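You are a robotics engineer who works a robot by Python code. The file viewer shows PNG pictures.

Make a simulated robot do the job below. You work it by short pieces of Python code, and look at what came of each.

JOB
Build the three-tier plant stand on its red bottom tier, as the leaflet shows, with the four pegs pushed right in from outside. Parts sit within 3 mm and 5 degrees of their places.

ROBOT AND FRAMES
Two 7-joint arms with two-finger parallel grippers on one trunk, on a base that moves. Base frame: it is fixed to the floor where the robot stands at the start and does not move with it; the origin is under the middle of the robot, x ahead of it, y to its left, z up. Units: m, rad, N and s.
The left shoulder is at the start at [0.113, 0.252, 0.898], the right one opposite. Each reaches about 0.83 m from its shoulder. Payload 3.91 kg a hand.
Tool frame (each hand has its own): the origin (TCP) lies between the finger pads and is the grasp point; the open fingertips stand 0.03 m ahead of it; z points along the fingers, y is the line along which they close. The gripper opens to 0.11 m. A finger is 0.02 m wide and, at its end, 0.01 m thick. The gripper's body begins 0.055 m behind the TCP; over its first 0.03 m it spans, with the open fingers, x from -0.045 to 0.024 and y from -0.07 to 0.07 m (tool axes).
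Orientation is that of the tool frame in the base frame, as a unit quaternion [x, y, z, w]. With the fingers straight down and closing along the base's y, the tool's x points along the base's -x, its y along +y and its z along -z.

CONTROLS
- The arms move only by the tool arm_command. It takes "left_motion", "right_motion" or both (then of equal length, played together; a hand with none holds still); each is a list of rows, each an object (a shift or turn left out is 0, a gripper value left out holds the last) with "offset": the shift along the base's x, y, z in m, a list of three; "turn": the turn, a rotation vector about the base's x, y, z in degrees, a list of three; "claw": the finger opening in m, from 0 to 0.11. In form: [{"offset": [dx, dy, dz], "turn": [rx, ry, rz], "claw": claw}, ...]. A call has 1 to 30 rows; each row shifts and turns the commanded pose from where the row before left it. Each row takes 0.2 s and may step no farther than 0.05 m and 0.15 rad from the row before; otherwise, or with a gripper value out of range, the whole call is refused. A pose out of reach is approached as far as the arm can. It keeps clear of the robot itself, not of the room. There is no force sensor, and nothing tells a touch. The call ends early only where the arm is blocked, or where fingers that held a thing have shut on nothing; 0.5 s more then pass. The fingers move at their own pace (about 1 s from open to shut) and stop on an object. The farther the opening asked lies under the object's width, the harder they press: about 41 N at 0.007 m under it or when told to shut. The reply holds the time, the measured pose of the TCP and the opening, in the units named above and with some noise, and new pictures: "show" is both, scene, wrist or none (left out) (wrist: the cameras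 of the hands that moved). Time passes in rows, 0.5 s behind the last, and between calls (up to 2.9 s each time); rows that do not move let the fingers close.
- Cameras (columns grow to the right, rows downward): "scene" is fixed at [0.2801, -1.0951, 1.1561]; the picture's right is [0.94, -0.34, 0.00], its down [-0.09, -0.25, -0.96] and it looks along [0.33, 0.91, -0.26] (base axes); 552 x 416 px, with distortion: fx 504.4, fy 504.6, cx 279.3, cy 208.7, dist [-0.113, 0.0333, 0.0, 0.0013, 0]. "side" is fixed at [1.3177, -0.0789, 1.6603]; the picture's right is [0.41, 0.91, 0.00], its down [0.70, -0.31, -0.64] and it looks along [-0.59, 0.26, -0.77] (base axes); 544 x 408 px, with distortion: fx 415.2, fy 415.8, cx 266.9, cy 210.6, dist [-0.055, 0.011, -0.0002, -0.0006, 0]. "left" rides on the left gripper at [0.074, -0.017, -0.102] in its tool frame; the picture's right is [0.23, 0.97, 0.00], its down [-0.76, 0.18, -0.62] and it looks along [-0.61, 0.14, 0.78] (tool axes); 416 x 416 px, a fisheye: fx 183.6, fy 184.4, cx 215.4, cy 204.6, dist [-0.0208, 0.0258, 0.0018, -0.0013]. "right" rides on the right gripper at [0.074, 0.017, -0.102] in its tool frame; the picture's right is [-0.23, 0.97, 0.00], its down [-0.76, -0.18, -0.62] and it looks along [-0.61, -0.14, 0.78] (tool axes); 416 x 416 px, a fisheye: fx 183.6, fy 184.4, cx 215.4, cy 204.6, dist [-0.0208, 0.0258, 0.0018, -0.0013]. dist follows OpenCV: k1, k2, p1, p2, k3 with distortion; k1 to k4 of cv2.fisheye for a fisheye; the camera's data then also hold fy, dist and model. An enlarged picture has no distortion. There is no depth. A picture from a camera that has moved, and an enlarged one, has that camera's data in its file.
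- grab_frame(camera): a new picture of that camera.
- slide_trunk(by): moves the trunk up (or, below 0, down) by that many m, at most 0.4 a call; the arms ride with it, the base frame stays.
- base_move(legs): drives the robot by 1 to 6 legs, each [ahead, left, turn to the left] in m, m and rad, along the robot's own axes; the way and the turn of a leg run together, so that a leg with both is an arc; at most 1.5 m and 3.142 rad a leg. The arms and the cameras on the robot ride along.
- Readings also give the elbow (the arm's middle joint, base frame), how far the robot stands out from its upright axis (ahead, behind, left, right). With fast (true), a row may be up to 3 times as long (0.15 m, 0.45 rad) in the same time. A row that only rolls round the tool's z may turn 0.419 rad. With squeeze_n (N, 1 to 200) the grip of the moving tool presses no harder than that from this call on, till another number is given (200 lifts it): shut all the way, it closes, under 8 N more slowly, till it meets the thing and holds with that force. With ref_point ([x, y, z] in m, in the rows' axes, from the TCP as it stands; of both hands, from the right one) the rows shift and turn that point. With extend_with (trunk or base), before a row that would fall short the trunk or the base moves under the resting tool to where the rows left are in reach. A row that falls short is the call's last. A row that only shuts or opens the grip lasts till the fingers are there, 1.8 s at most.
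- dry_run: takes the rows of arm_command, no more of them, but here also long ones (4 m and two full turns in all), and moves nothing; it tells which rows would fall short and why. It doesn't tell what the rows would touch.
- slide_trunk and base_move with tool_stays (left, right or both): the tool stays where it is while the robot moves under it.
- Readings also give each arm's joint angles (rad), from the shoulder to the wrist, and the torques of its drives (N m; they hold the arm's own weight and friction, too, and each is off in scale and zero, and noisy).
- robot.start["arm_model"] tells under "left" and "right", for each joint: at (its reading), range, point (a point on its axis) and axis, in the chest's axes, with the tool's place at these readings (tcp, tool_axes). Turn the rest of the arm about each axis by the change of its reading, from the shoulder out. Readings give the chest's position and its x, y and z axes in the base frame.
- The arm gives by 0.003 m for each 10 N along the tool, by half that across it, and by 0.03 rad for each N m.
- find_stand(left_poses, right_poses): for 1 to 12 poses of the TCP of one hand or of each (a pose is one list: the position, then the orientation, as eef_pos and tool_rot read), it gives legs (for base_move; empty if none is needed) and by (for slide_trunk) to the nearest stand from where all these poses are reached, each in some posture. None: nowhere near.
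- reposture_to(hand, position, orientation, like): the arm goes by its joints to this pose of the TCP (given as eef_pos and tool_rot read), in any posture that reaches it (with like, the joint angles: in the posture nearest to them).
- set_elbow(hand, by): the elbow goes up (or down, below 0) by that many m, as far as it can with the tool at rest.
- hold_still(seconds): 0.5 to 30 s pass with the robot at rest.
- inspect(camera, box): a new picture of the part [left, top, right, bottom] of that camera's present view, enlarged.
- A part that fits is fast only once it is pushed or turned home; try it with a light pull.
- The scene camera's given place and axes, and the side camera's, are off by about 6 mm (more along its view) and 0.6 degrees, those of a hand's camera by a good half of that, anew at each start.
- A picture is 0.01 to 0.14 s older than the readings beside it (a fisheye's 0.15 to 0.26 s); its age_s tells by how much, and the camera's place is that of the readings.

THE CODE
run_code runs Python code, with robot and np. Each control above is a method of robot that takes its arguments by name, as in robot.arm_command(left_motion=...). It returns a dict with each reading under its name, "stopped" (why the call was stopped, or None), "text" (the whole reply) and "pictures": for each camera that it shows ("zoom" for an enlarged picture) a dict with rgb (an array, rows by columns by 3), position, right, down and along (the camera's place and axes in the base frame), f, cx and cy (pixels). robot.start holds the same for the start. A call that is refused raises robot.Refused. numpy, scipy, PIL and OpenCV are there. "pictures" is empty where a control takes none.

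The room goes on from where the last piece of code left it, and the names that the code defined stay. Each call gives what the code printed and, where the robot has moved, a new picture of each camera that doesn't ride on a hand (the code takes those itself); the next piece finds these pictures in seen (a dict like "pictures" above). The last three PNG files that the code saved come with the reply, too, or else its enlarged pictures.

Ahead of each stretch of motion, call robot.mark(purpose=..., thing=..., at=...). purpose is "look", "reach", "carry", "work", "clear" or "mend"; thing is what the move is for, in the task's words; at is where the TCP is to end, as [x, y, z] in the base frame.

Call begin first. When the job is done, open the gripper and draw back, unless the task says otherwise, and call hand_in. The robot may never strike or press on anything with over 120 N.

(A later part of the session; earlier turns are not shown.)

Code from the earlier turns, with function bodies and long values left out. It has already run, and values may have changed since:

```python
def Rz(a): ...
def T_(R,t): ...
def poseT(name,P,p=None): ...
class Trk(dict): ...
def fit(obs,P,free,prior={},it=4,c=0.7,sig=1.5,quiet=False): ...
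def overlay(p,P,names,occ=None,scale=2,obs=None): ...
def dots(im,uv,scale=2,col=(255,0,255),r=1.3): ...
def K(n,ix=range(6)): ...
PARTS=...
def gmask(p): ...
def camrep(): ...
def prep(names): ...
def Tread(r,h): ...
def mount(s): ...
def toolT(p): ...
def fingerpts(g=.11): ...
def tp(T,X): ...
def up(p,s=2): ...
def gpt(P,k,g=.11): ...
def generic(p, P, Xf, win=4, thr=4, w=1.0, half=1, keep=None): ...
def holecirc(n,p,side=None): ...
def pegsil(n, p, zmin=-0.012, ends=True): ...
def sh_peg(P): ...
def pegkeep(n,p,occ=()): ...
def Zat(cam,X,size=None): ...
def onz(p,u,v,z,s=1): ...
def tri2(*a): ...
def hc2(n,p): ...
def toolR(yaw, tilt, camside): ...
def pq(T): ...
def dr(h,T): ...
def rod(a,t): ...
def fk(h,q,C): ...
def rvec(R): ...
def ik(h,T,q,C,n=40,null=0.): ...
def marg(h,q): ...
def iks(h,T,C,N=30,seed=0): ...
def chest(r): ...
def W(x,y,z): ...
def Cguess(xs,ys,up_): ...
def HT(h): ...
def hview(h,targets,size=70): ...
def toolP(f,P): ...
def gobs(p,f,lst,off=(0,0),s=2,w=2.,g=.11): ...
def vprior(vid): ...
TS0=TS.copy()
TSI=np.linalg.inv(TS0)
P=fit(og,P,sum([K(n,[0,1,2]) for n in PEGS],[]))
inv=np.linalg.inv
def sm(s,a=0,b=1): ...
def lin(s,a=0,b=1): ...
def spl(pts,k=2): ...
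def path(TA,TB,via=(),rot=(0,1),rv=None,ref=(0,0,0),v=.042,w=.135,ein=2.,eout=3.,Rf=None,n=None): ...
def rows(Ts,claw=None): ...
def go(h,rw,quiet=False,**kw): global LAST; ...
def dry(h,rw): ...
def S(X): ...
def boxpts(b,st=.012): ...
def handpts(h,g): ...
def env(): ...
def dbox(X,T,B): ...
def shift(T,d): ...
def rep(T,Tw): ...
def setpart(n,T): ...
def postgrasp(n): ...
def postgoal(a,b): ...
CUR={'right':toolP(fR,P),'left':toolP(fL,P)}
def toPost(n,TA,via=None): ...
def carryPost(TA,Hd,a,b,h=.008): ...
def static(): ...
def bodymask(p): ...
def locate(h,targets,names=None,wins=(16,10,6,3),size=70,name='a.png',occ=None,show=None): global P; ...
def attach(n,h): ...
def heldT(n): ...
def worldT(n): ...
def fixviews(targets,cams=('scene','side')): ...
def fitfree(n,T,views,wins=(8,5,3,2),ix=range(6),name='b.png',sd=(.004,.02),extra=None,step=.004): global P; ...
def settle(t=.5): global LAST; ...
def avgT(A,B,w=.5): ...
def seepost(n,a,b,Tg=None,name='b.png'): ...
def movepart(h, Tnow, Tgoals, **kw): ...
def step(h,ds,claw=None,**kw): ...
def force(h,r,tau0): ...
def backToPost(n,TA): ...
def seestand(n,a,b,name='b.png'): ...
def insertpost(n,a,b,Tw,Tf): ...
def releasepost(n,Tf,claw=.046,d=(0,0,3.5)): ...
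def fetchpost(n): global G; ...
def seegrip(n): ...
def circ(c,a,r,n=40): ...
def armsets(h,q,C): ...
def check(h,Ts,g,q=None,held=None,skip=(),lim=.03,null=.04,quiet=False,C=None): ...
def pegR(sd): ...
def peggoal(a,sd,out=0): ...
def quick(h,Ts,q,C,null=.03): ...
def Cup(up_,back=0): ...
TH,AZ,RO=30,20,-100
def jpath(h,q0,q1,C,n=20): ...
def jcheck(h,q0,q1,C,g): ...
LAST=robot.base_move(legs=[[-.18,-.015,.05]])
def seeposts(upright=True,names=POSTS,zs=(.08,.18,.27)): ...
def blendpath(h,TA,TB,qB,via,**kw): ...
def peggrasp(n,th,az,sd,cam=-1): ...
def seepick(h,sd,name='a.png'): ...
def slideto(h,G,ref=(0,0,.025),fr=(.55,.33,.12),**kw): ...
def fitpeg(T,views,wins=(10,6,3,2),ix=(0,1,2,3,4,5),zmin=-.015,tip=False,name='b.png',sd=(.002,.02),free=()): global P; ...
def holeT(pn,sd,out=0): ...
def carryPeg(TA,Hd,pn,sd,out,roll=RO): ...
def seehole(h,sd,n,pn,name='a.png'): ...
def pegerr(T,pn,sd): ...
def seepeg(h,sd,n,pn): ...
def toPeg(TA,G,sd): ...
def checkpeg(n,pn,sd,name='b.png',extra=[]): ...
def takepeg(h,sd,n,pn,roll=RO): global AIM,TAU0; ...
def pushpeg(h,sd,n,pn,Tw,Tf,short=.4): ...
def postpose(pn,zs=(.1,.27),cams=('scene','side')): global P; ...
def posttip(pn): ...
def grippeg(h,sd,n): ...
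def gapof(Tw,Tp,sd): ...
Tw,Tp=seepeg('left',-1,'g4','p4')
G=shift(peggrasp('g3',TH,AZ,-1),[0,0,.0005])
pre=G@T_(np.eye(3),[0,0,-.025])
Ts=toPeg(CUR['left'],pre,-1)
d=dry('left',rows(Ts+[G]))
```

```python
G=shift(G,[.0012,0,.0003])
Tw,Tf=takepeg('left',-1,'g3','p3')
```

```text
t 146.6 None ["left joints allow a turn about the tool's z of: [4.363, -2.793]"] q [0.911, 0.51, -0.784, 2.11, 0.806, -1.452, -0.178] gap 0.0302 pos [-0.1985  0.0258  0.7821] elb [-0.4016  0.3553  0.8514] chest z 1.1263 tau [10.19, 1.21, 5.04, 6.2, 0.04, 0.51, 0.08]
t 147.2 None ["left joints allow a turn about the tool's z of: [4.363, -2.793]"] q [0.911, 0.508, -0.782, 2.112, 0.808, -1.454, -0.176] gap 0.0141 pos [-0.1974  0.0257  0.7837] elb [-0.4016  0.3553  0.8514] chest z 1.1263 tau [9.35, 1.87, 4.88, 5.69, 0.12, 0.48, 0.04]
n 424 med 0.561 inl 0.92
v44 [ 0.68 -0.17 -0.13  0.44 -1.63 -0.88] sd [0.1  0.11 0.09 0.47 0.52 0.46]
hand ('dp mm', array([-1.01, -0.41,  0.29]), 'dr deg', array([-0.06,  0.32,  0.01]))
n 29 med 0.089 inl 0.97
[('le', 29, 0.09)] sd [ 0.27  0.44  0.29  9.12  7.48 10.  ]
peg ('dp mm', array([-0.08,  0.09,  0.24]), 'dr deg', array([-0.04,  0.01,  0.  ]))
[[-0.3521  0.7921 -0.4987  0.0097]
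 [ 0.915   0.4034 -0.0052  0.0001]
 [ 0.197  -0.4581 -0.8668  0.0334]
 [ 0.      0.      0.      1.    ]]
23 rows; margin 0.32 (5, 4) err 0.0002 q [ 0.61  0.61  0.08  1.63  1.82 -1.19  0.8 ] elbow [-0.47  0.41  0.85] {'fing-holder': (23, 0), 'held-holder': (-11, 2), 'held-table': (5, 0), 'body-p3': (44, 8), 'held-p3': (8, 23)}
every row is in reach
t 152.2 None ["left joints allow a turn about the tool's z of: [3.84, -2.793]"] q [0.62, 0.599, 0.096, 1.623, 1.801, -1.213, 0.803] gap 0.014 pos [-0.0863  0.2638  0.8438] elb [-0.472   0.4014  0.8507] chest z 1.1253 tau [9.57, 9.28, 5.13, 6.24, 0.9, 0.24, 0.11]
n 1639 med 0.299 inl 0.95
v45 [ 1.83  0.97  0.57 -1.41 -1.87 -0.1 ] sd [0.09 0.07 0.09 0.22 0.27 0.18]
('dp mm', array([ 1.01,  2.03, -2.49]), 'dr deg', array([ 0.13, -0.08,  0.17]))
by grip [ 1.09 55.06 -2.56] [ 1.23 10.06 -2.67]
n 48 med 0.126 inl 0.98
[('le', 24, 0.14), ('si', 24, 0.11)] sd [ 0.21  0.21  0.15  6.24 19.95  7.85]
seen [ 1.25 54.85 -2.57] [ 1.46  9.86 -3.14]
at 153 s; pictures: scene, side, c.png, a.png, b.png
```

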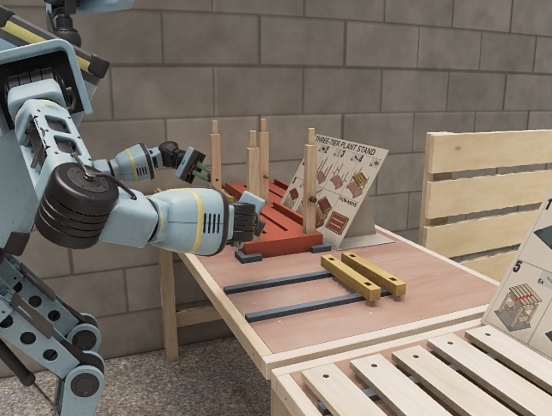

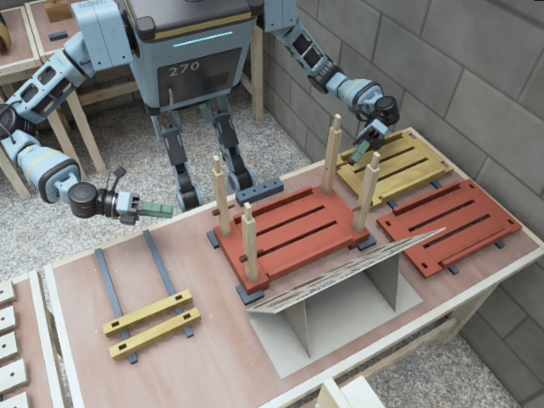

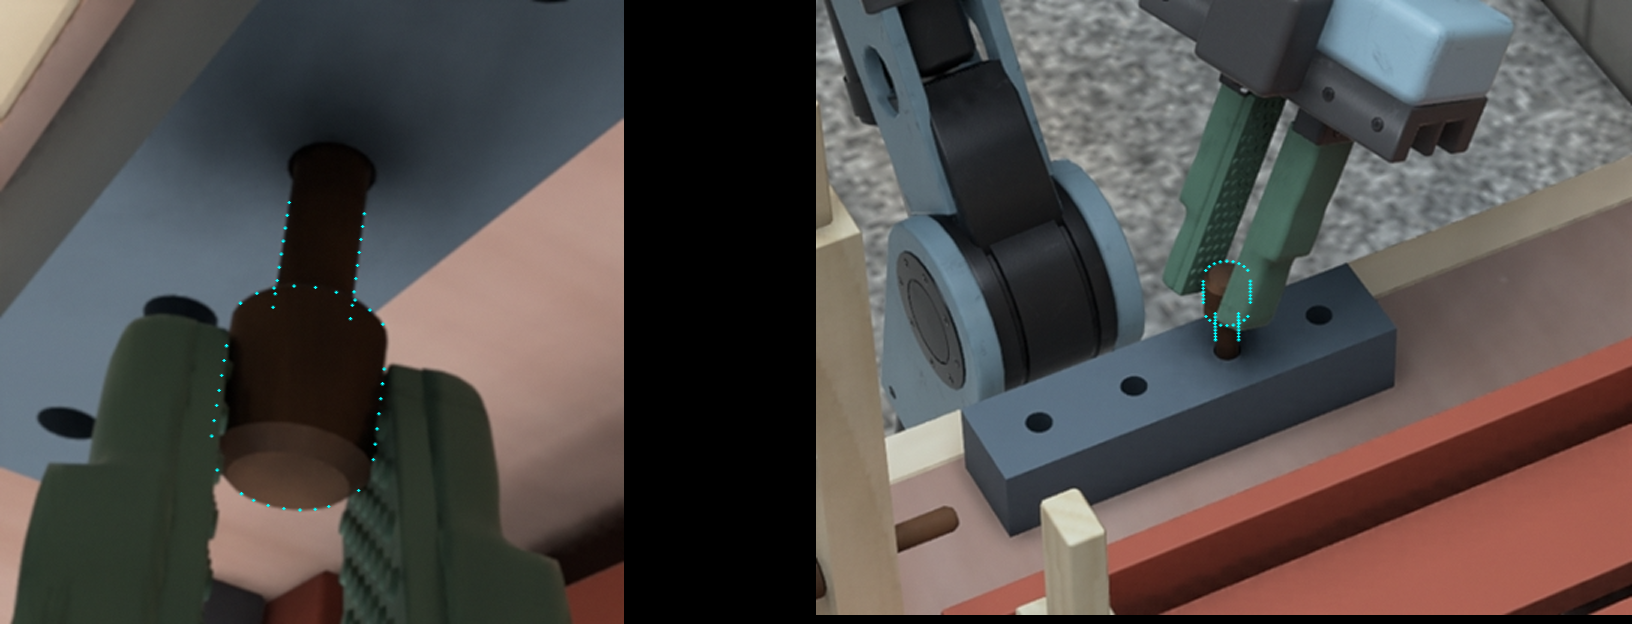

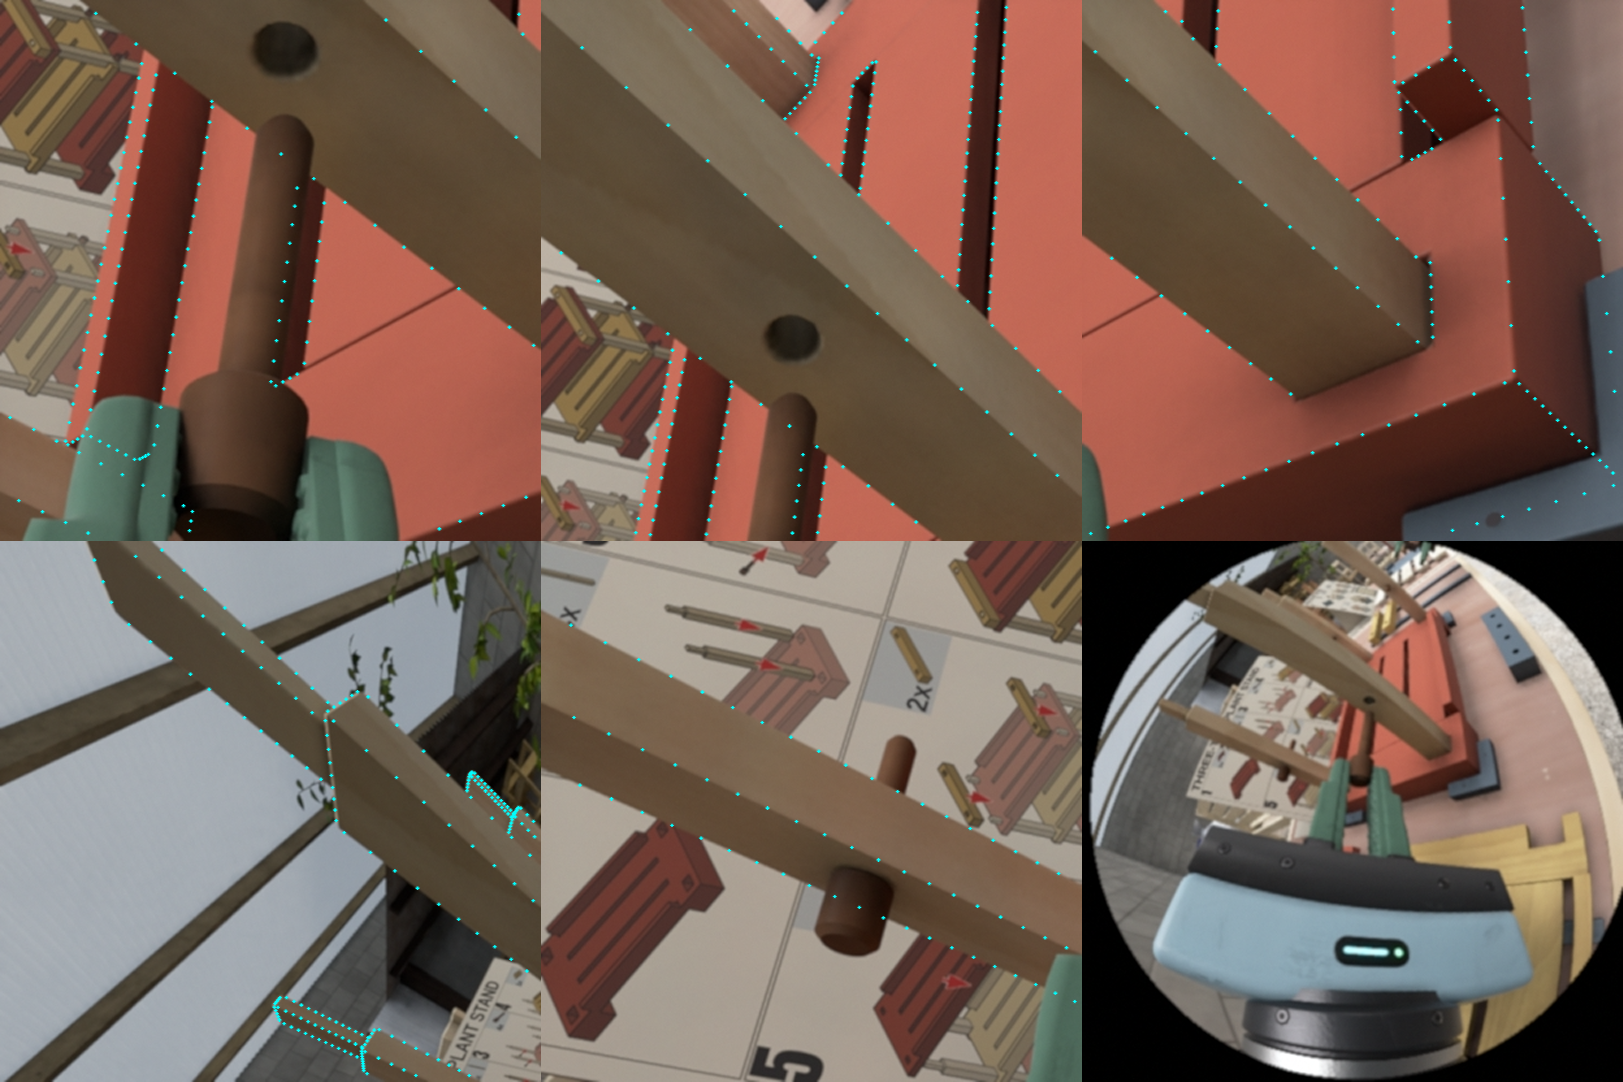

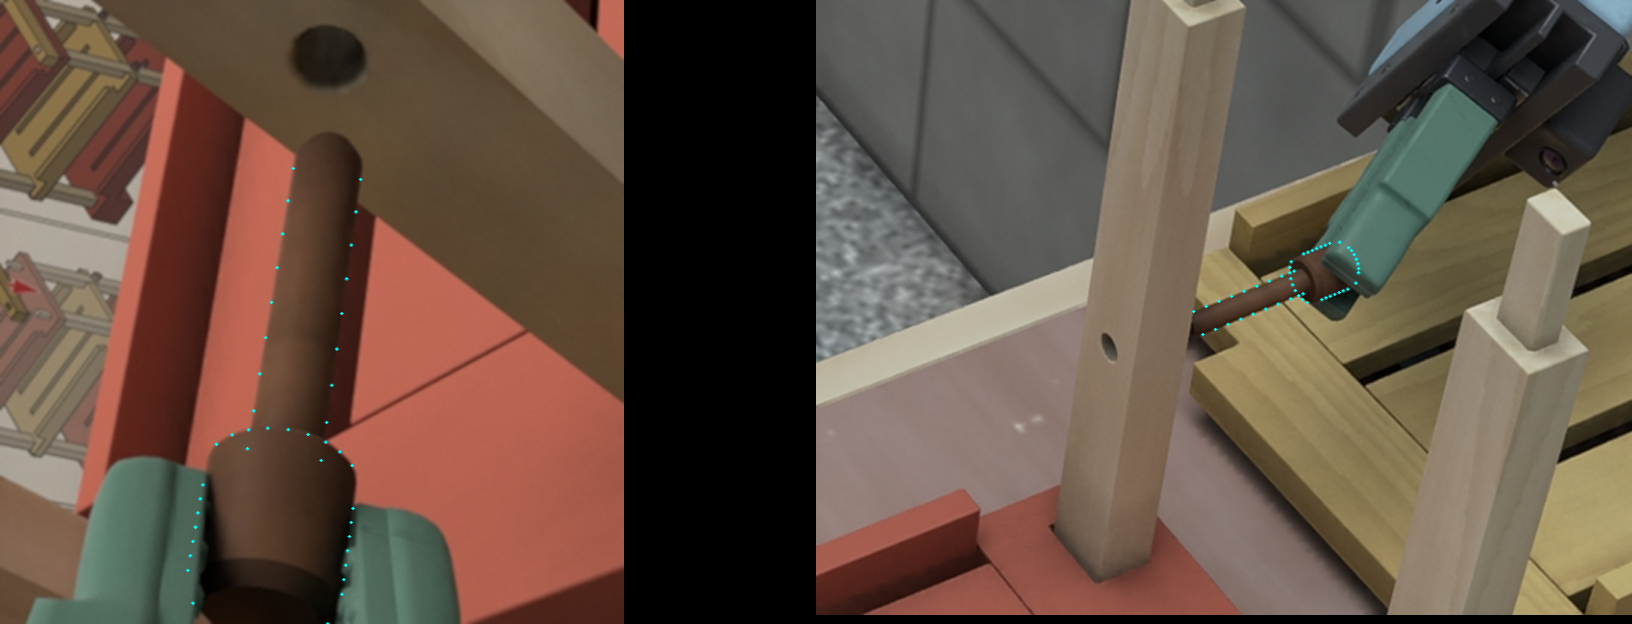

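```python
import inspect as _i
G=shift(CUR['left'],[-.001,-.055,.0027])
robot.mark(purpose='work',thing='peg',at=G[:3,3].tolist())
step('left',[[-.8,-4,2.6],[0,-3.5,0]])
Tw,Tp=seepeg('left',-1,'g3','p3');gapof(Tw,Tp,-1)
```

```text
t 153.4 None ["left joints allow a turn about the tool's z of: [3.84, -2.793]"] q [0.613, 0.595, 0.091, 1.655, 1.791, -1.199, 0.827] gap 0.014 pos [-0.088   0.2566  0.8466] elb [-0.4731  0.4009  0.8477] chest z 1.1253 tau [9.27, 8.84, 5.11, 6.27, 0.89, 0.38, 0.07]
n 1655 med 0.301 inl 0.95
v46 [ 0.97  0.45  0.5  -1.39 -1.76 -0.47] sd [0.09 0.07 0.08 0.21 0.27 0.18]
by grip: head, tip [-1.21 47.54  0.98] [-1.1   2.54  0.88]
n 352 med 0.131 inl 0.97
[('sc', 48, 0.18), ('sc', 103, 0.21), ('si', 87, 0.07), ('si', 114, 0.13)] sd [0.24 0.23 0.12 1.05 1.06 5.3 ]
p3 foot/hole/tip off [array([ 0.68,  0.64, -0.  ]), array([ 0.57,  0.68, -0.  ]), array([ 0.41,  0.73, -0.  ])]
hole minus head [ 1.35 47.61 -0.74]
at 154 s; pictures: scene, side, a.png
```

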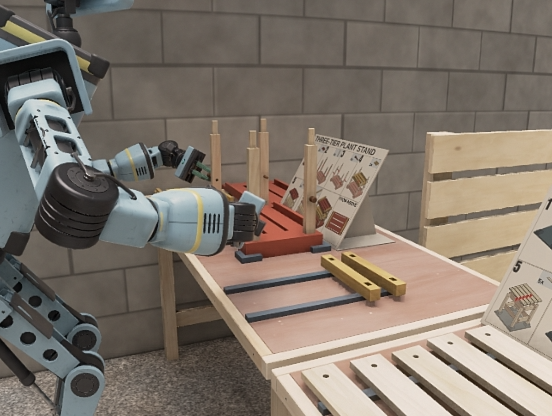

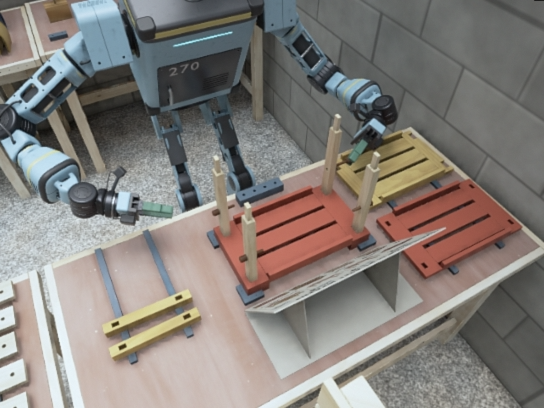

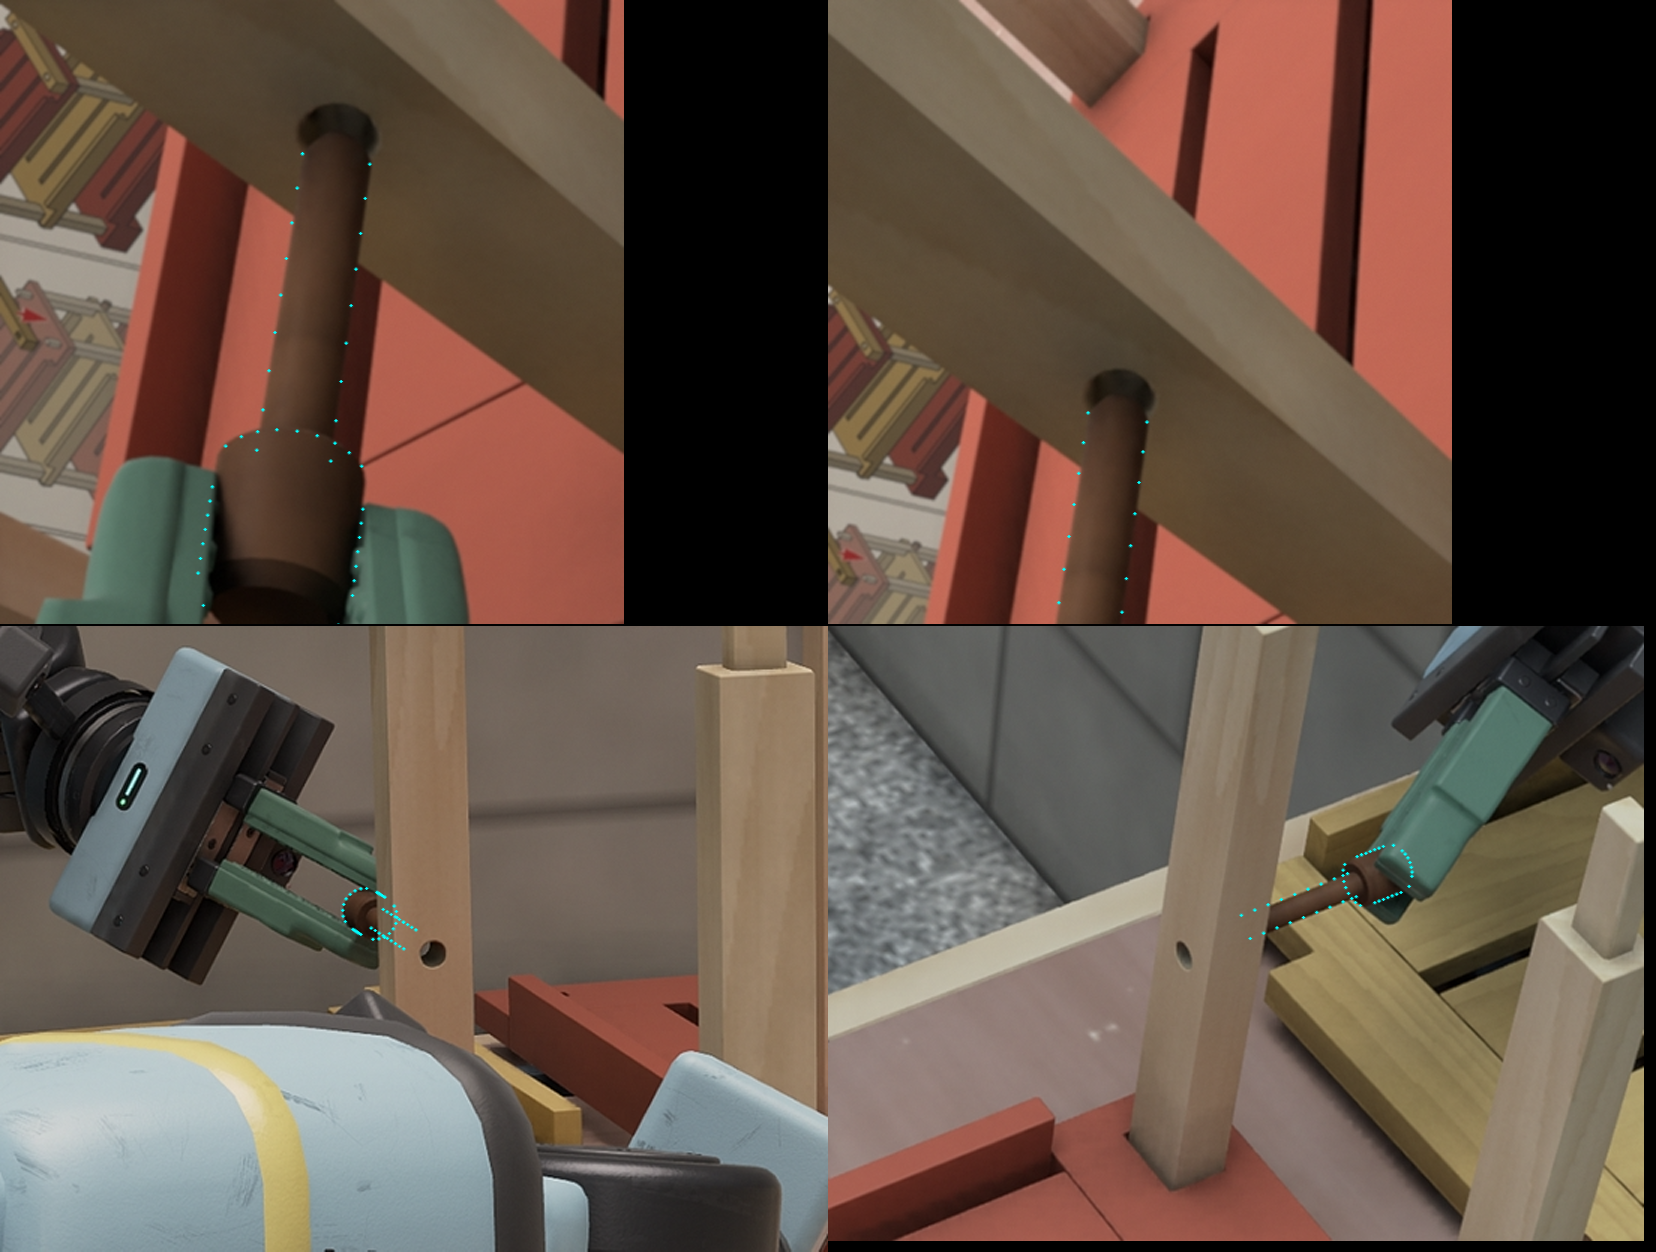

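```python
step('left',[[.3,-2.5,-.4],[0,-4,0],[0,-6,0],[0,-7,0],[0,-6,0],[0,-4,0]])
Tw,Tp=seepeg('left',-1,'g3','p3');gapof(Tw,Tp,-1)
```

```text
t 155.5 None ["left joints allow a turn about the tool's z of: [3.84, -2.793]"] q [0.614, 0.564, 0.042, 1.709, 1.735, -1.147, 0.876] gap 0.014 pos [-0.087   0.2265  0.8466] elb [-0.4712  0.394   0.8415] chest z 1.1253 tau [9.05, 7.98, 5.16, 6.76, 0.81, 0.43, 0.16]
n 1271 med 0.292 inl 0.95
v47 [-0.13 -0.32  0.21 -0.97 -0.68 -0.43] sd [0.12 0.06 0.12 0.23 0.34 0.2 ]
by grip: head, tip [-0.48 16.71  0.88] [ -0.37 -28.29   0.75]
n 350 med 0.123 inl 0.96
[('sc', 45, 0.19), ('sc', 108, 0.19), ('si', 83, 0.06), ('si', 114, 0.14)] sd [0.25 0.24 0.12 1.07 1.08 5.36]
p3 foot/hole/tip off [array([0.64, 0.62, 0.  ]), array([0.55, 0.65, 0.  ]), array([0.43, 0.69, 0.  ])]
hole minus head [ 0.6  16.81 -0.62]
at 156 s; pictures: scene, side, a.png
```

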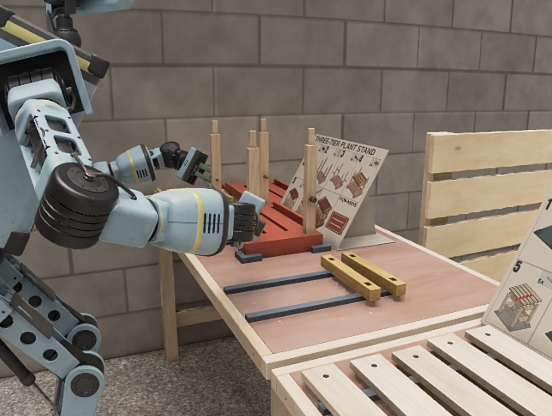

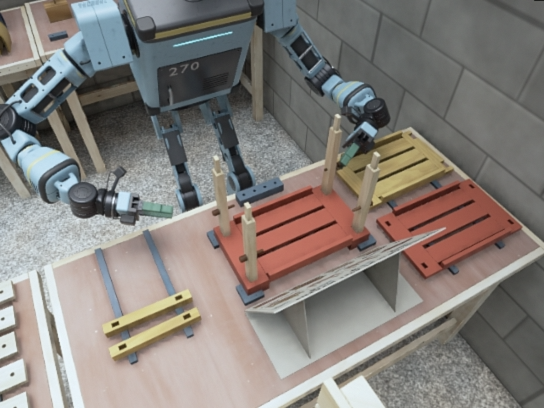

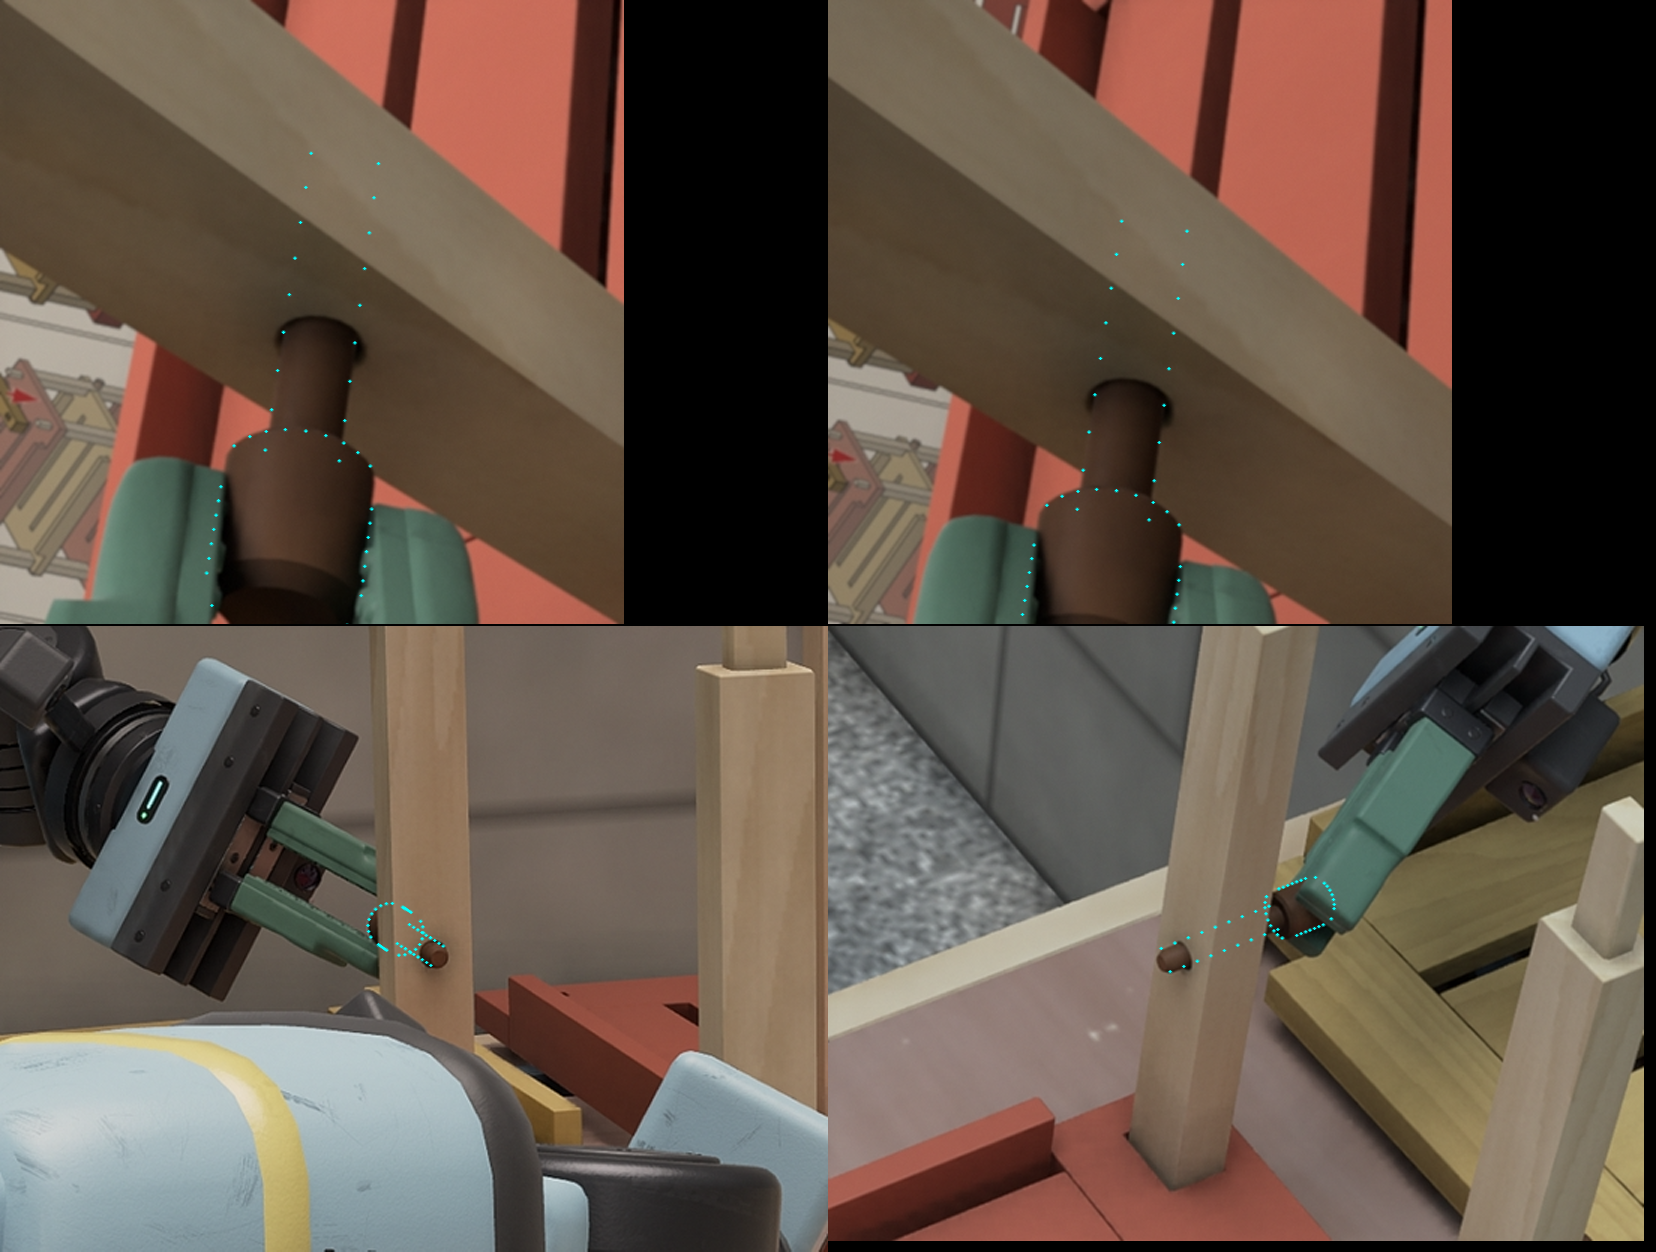

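```python
step('left',[[0,-5,0],[0,-6,0],[0,-4.5,0],[0,-2.5,0]])
Tw,Tp=seepeg('left',-1,'g3','p3');gapof(Tw,Tp,-1)
```

```text
t 157.1 None ["left joints allow a turn about the tool's z of: [3.84, -2.094]"] q [0.614, 0.545, 0.014, 1.737, 1.7, -1.117, 0.904] gap 0.014 pos [-0.0874  0.2086  0.8464] elb [-0.4737  0.386   0.8382] chest z 1.1253 tau [9.42, 7.53, 5.07, 7.05, 0.77, 0.48, 0.13]
n 1127 med 0.37 inl 0.82
v48 [ 0.85  2.2   3.05  4.51 -0.12 -0.58] sd [0.19 0.09 0.19 0.31 0.57 0.3 ]
by grip: head, tip [ 1.04 -0.93 -0.83] [  0.97 -45.93  -0.81]
n 333 med 0.127 inl 0.98
[('sc', 46, 0.15), ('sc', 107, 0.17), ('si', 72, 0.09), ('si', 108, 0.14)] sd [0.24 0.24 0.12 1.06 1.04 5.39]
p3 foot/hole/tip off [array([0.5 , 0.29, 0.1 ]), array([ 0.35, -1.01,  0.09]), array([ 0.15, -2.83,  0.08])]
hole minus head [-1.17  0.83  1.27]
at 158 s; pictures: scene, side, a.png
```

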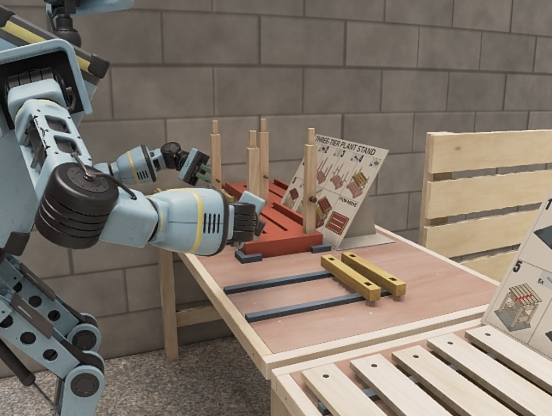

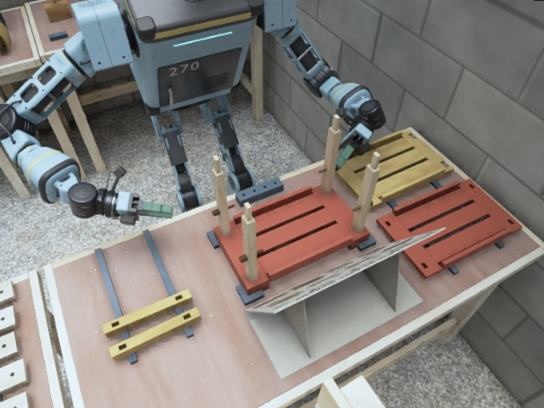

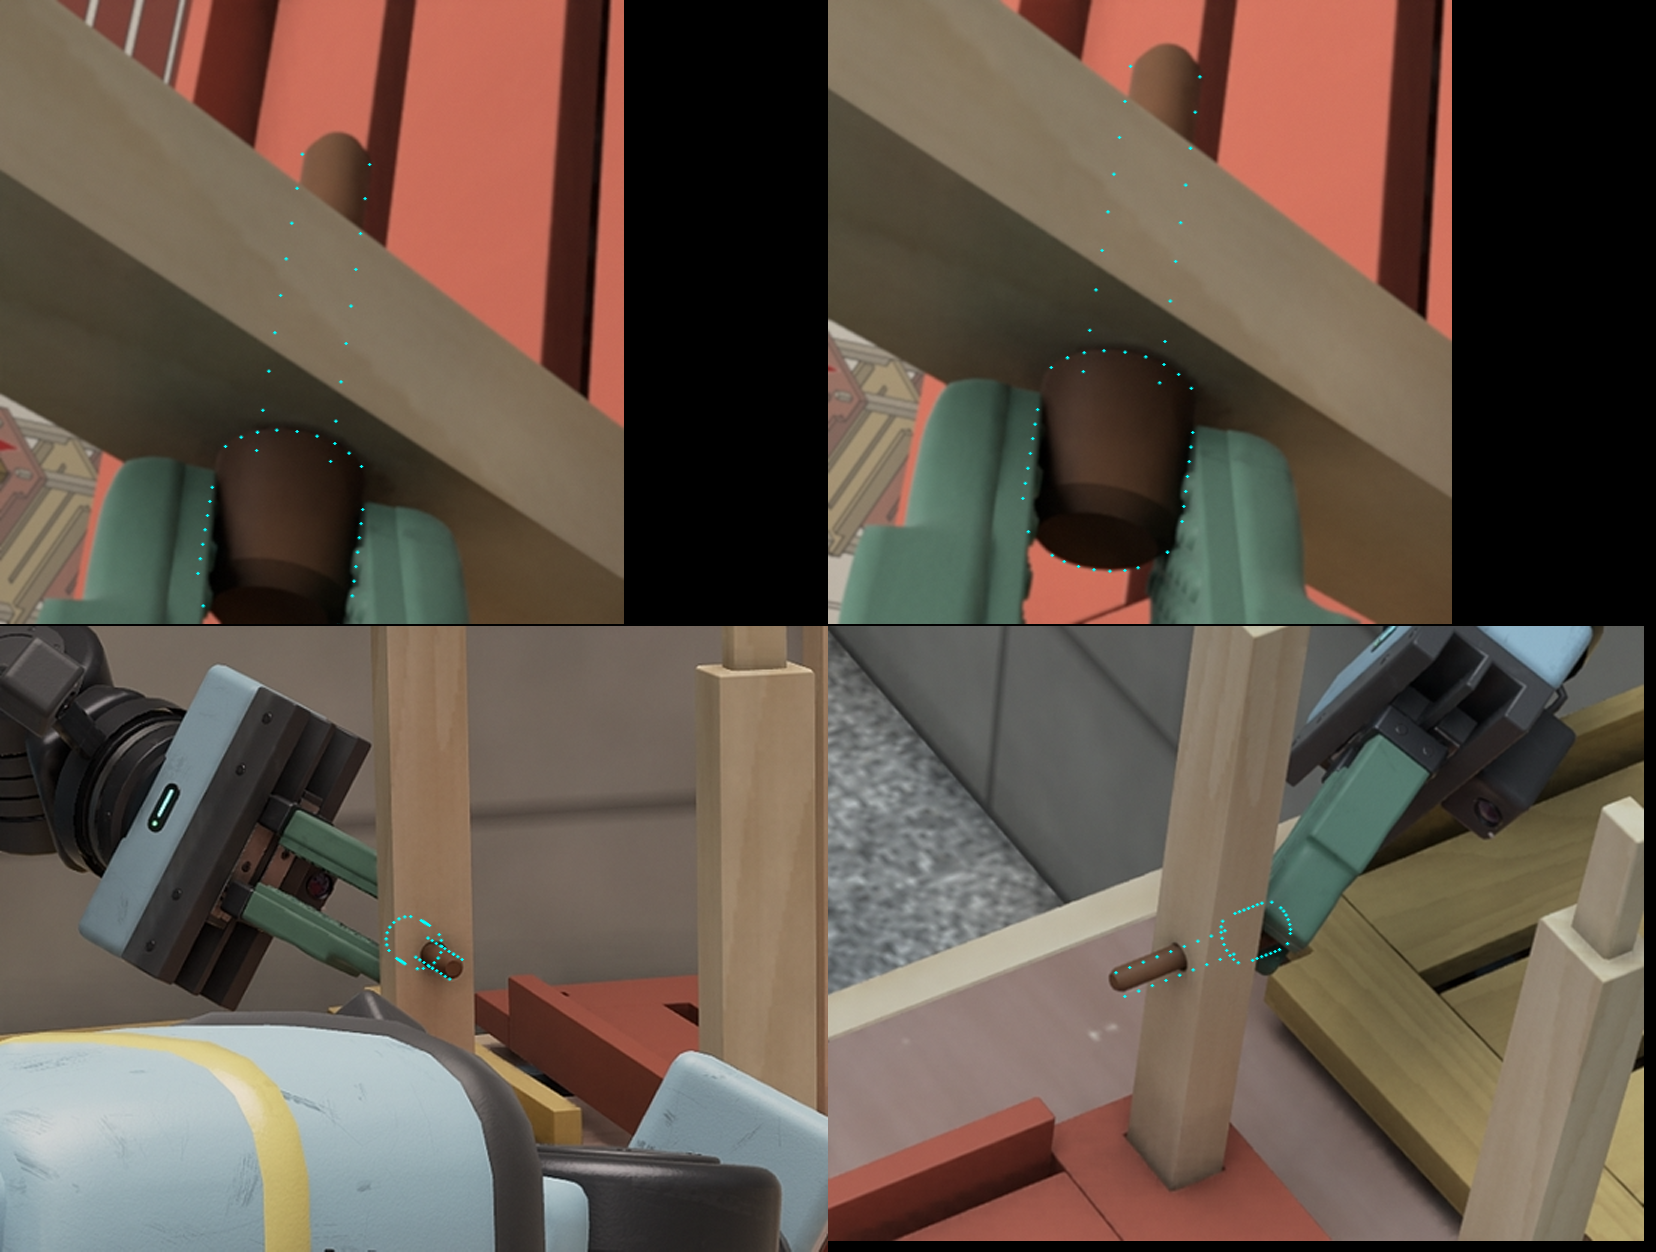

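```python
print(static())
vs,f=locate('left',[W(0,0,.744),W(0,.15,.744),W(.08,.165,.8),W(-.08,-.165,.85)],names=[n for n in static() if n not in('p3',)],name=None)
print(pegerr(worldT('g3'),'p3',-1))
print(np.round(TSI@CUR['left'],3))
C0=chest(LAST);print(np.round(TSI@C0,3))
Ty=poseT('yel',P);Tt=poseT('top',P)
print(np.round(TSI@Ty,4),np.round(TSI@Tt,4))
def Cmove(dx,dy,dyaw=0,C=None):
    # chest after a base shift (stand axes) and turn about the base axis
    C=chest(LAST) if C is None else C
    b=np.array([0.096,0.189,0]);M=T_(np.eye(3),b+TS0[:3,:3]@np.array([dx,dy,0]))@T_(Rz(dyaw),[0,0,0])@T_(np.eye(3),-b)
    return M@C
print({k:LAST[k] for k in LAST if k not in('pictures','text')})
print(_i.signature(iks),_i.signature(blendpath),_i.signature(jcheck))
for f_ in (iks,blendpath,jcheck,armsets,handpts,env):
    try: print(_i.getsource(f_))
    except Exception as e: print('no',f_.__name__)
```

```text
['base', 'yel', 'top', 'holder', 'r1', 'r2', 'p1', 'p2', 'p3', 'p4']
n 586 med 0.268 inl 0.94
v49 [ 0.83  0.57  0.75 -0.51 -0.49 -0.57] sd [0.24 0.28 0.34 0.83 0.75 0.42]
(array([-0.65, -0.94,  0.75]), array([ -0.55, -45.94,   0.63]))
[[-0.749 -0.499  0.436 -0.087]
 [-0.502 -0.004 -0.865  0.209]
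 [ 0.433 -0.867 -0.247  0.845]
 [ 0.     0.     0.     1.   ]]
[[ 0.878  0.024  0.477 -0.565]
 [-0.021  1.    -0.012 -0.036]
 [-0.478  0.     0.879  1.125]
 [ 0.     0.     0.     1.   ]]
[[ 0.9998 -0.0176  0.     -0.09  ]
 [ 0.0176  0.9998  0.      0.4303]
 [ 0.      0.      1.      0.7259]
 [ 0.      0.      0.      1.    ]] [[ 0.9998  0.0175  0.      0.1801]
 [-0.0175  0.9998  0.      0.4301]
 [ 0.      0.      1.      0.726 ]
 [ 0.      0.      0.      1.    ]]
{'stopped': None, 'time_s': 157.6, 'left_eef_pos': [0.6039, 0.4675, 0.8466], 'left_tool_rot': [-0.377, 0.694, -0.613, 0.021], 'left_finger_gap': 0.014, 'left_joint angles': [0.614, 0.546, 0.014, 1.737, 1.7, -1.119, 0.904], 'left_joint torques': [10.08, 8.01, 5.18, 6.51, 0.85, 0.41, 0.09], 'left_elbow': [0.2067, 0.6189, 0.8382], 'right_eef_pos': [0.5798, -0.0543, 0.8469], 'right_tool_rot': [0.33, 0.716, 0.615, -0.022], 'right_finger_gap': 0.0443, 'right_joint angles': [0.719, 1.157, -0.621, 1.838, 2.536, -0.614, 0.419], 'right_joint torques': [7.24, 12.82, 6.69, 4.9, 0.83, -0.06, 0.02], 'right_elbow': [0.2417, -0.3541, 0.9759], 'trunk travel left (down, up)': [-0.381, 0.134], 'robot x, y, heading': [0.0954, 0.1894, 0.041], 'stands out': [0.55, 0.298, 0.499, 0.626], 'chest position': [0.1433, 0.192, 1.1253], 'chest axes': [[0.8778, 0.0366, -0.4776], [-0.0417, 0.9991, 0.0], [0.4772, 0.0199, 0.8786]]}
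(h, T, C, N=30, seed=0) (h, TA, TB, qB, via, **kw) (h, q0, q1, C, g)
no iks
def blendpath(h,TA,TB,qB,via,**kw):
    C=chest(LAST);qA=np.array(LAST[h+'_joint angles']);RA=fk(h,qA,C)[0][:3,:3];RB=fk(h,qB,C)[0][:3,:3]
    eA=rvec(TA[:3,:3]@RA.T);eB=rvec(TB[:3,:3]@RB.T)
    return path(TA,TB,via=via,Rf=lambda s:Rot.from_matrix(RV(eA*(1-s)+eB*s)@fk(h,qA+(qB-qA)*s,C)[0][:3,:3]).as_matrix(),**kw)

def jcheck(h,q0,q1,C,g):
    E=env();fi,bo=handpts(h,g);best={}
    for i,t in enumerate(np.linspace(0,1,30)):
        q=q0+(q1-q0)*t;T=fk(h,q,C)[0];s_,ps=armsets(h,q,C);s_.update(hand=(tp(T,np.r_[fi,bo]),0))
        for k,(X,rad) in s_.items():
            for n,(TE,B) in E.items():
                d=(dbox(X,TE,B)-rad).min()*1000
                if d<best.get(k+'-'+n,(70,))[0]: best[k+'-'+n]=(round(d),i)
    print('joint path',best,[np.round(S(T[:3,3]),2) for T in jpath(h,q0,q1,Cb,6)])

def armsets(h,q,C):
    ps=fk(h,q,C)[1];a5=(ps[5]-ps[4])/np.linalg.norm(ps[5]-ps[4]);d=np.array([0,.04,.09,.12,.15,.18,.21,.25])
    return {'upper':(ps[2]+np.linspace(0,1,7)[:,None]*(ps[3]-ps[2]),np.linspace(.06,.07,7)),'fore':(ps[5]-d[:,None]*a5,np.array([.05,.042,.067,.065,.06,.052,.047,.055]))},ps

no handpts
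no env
at 158 s; pictures: 946_zoom.png, 947_zoom.png, 948_zoom.png
```

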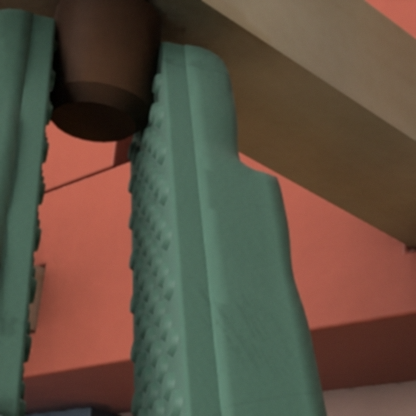

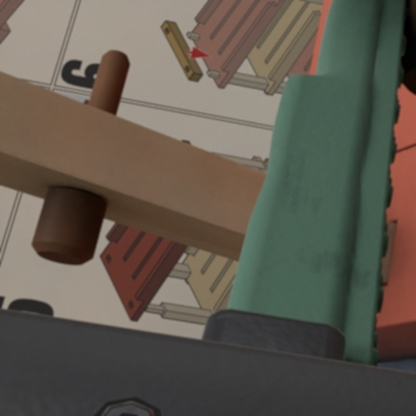

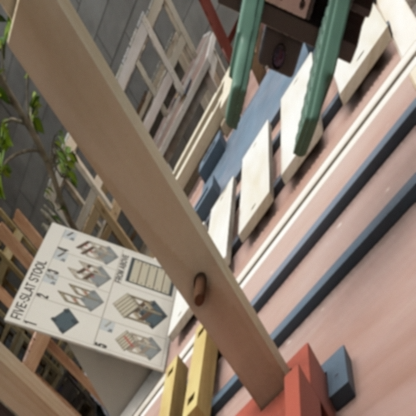

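```python
YW=np.degrees(np.arctan2(TS0[1,0],TS0[0,0]));print(YW)
def yawof(T): return np.degrees(np.arctan2(T[1,0],T[0,0]))
def tiergrip(T,cs=-1,dz=.010): return T_(toolR(yawof(T),0,cs),tp(T,[0,0,dz]))
GY=T_(TS0[:3,:3],W(0,0,.8603));GT=T_(TS0[:3,:3],W(0,0,.9965))
def carry(TA,TB,zt=1.075):
    a=S(TA[:3,3]);b=S(TB[:3,3])
    return path(TA,TB,via=[W(a[0],a[1],a[2]+.1),W(a[0]*.6,a[1],zt-.04),W(a[0]*.3,a[1]*.75,zt+.02),W(0,.05,zt+.01),W(0,0,zt-.02)] if b[2]<zt-.03 else [])
g3save=PARTS['g3'];setpart('g3',holeT('p3',-1))
for dx,dy,up_ in [(0,0,0),(.12,0,0),(.18,0,0),(.18,0,.06),(.22,0,.1)]:
    C=Cmove(dx,dy,0,Cup(up_));print('--- dx',dx,dy,up_,np.round(S(C[:3,3]),3))
    A=tiergrip(Ty);A1=shift(A,[0,0,.06])
    Ts=path(CUR['left'],A1,via=[tp(CUR['left'],[0,0,-.06])],rot=(.15,.95))
    q=check('left',Ts,.054,null=0,skip=('g3',),quiet=dx>0)
    for t in np.linspace(0,1,8): q,e=ik('left',A1,q,Cmove(dx*t,dy*t,0,Cup(up_*t)),null=0)
    q=check('left',path(A1,A),.054,q=q,null=0,C=C,skip=('yel',))
    Hd=inv(A)@Ty;B=GY@inv(Hd)
    q=check('left',carry(A,B),.052,q=q,null=0,C=C,held=('yel',Hd),lim=.04)
    A2=tiergrip(Tt)
    q=check('left',path(B,A2,via=[W(0,0,1.02),W(.02,.1,1.1),W(.1,.3,1.05),W(.18,.43,.85)]),.054,q=q,null=0,C=C,skip=('yel','top'),lim=.04)
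    Hd=inv(A2)@Tt;B=GT@inv(Hd)
    q=check('left',carry(A2,B),.052,q=q,null=0,C=C,held=('top',Hd),lim=.04,skip=('yel',))
PARTS['g3']=g3save
```

```text
3.7818290399872825
--- dx 0 0 0 [-0.565 -0.036  1.125]
14 rows; margin 0.25 (12, 6) err 0.0 q [ 1.09  0.93 -0.47  1.46  1.02 -1.72  1.8 ] elbow [-0.39  0.47  0.96] {'fing-p3': (2, 0)}
3 rows; margin 0.29 (0, 6) err 0.0 q [ 1.04  0.87 -0.5   1.36  0.97 -1.59  1.76] elbow [-0.4   0.46  0.94] {'fing-table': (7, 3)}
24 rows; margin 0.0 (6, 6) err 0.0006 q [ 1.87  0.14 -1.38  1.04  1.32 -1.61  2.48] elbow [-0.21  0.22  1.06] {'fing-table': (7, 0), 'held-table': (12, 0), 'held-p3': (-3, 20), 'held-p4': (-3, 20), 'held-p1': (0, 22), 'held-p2': (0, 24), 'fore-p3': (-8, 24), 'held-g1': (7, 24), 'held-g2': (7, 24), 'held-g3': (8, 24), 'held-g4': (8, 24)}
22 rows; margin 0.06 (12, 4) err 0.1428 q [ 1.77  0.33 -1.21  0.09  1.19 -1.31  1.31] elbow [-0.23  0.29  1.03] {'fore-p3': (-8, 0), 'fing-p4': (28, 9), 'fing-table': (7, 22)}
21 rows; margin 0.0 (11, 6) err 0.5332 q [ 2.15  0.13 -1.45  1.02  1.57 -1.73 -3.  ] elbow [-0.21  0.22  1.15] {'fing-table': (7, 0), 'held-table': (12, 0), 'held-leaf': (34, 5), 'held-p4': (0, 19), 'fing-p4': (40, 15), 'held-p3': (0, 19), 'held-p1': (0, 19), 'held-p2': (0, 19)}
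--- dx 0.12 0 0 [-0.445 -0.036  1.125]
3 rows; margin 0.5 (0, 6) err 0.0 q [ 0.53  1.18 -0.3   1.83  1.12 -1.43  1.97] elbow [-0.38  0.52  0.98] {'fing-table': (7, 3)}
24 rows; margin 0.0 (7, 6) err 0.0028 q [ 1.88  0.34 -1.5   1.66  1.4  -1.6   2.9 ] elbow [-0.1   0.29  1.06] {'fing-table': (7, 0), 'held-table': (12, 0), 'held-p3': (-3, 20), 'held-p4': (-3, 20), 'held-p1': (0, 22), 'held-p2': (0, 24), 'fore-p3': (-8, 24), 'held-g1': (7, 24), 'held-g2': (7, 24), 'held-g3': (8, 24), 'held-g4': (8, 24)}
22 rows; margin 0.06 (9, 6) err 0.0267 q [ 1.73  0.56 -1.47  0.43  1.52 -1.28  1.45] elbow [-0.14  0.36  1.02] {'fore-p3': (-8, 0), 'fing-p4': (28, 9), 'fing-table': (7, 22)}
21 rows; margin 0.0 (3, 2) err 0.6329 q [ 1.91 -0.4  -1.66  0.03  1.52 -1.56 -3.  ] elbow [-0.13  0.05  1.07] {'fing-table': (7, 0), 'held-table': (12, 0), 'held-leaf': (34, 5), 'held-p4': (0, 19), 'fing-p4': (40, 15), 'held-p3': (0, 19), 'held-p1': (0, 19), 'held-p2': (0, 19)}
--- dx 0.18 0 0 [-0.385 -0.036  1.125]
3 rows; margin 0.41 (0, 4) err 0.0001 q [ 0.11  1.43 -0.13  2.01  1.2  -1.17  2.11] elbow [-0.35  0.54  1.06] {'fing-table': (7, 3)}
24 rows; margin 0.0 (13, 2) err 0.0823 q [-1.15  2.57  1.52  1.92  1.45 -1.51  3.  ] elbow [-0.06  0.36  1.09] {'fing-table': (7, 0), 'held-table': (12, 0), 'held-p3': (-3, 20), 'held-p4': (-3, 20), 'held-p1': (0, 22), 'held-p2': (0, 24), 'fore-p4': (14, 24), 'held-g1': (7, 24), 'held-g2': (7, 24), 'held-g3': (8, 24), 'held-g4': (8, 24), 'fore-p3': (28, 24)}
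22 rows; margin 0.0 (0, 1) err 0.0823 q [-1.15  2.44  0.89  0.8   2.08 -1.02  1.56] elbow [-0.09  0.4   1.08] {'fore-p3': (28, 0), 'fore-p4': (14, 0), 'fing-p4': (28, 9), 'fing-table': (7, 22)}
21 rows; margin 0.0 (0, 1) err 0.0786 q [-0.75  2.57  1.45  1.9   1.85 -1.48  3.  ] elbow [-0.08  0.37  1.21] {'fing-table': (7, 0), 'held-table': (12, 0), 'held-leaf': (34, 5), 'held-p4': (0, 19), 'fing-p4': (40, 15), 'held-p3': (0, 19), 'held-p1': (0, 19), 'held-p2': (0, 19)}
--- dx 0.18 0 0.06 [-0.399 -0.035  1.185]
3 rows; margin 0.54 (0, 4) err 0.0 q [ 0.27  1.19 -0.33  1.84  1.05 -1.23  2.01] elbow [-0.36  0.52  1.04] {'fing-table': (7, 3)}
24 rows; margin 0.0 (15, 2) err 0.1118 q [-1.15  2.57  1.31  1.84  1.43 -1.31  3.  ] elbow [-0.08  0.37  1.17] {'fing-table': (7, 0), 'held-table': (12, 0), 'held-p3': (-3, 20), 'held-p4': (-3, 20), 'held-p1': (0, 22), 'held-p2': (0, 24), 'held-g1': (7, 24), 'held-g2': (7, 24), 'held-g3': (8, 24), 'held-g4': (8, 24), 'fore-p4': (39, 24)}
22 rows; margin 0.0 (0, 1) err 0.1419 q [-1.15  2.57  0.43  0.52  2.72 -0.92  1.29] elbow [-0.09  0.38  1.15] {'fore-p4': (39, 0), 'fing-p4': (28, 9), 'fing-table': (7, 22)}
21 rows; margin 0.0 (0, 1) err 0.1393 q [-1.05  2.57  1.53  1.88  1.65 -1.54  3.  ] elbow [-0.08  0.37  1.2 ] {'fing-table': (7, 0), 'held-table': (12, 0), 'held-leaf': (34, 5), 'held-p4': (0, 19), 'fing-p4': (40, 15), 'held-p3': (0, 19), 'held-p1': (0, 19), 'held-p2': (0, 19)}
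--- dx 0.22 0 0.1 [-0.368 -0.034  1.225]
3 rows; margin 0.54 (0, 4) err 0.0 q [ 0.13  1.18 -0.36  1.82  0.98 -1.11  2.02] elbow [-0.34  0.52  1.08] {'fing-table': (7, 3)}
24 rows; margin 0.0 (14, 2) err 0.132 q [-1.15  2.57  1.2   1.9   1.35 -1.23  3.  ] elbow [-0.05  0.37  1.22] {'fing-table': (7, 0), 'held-table': (12, 0), 'held-p3': (-3, 20), 'held-p4': (-3, 20), 'held-p1': (0, 22), 'held-p2': (0, 24), 'held-g1': (7, 24), 'held-g2': (7, 24), 'held-g3': (8, 24), 'held-g4': (8, 24)}
22 rows; margin 0.0 (0, 1) err 0.1544 q [-1.15  2.57  0.31  0.69  2.82 -0.75  1.28] elbow [-0.05  0.38  1.2 ] {'fing-p4': (28, 9), 'fing-table': (7, 22)}
21 rows; margin 0.0 (0, 1) err 0.1544 q [-1.15  2.57  1.49  1.99  1.55 -1.5   3.  ] elbow [-0.04  0.37  1.22] {'fing-table': (7, 0), 'held-table': (12, 0), 'held-leaf': (34, 5), 'held-p4': (0, 19), 'fing-p4': (40, 15), 'held-p3': (0, 19), 'held-p1': (0, 19), 'held-p2': (0, 19)}
at 158 s; pictures: none, as the robot has not moved
```

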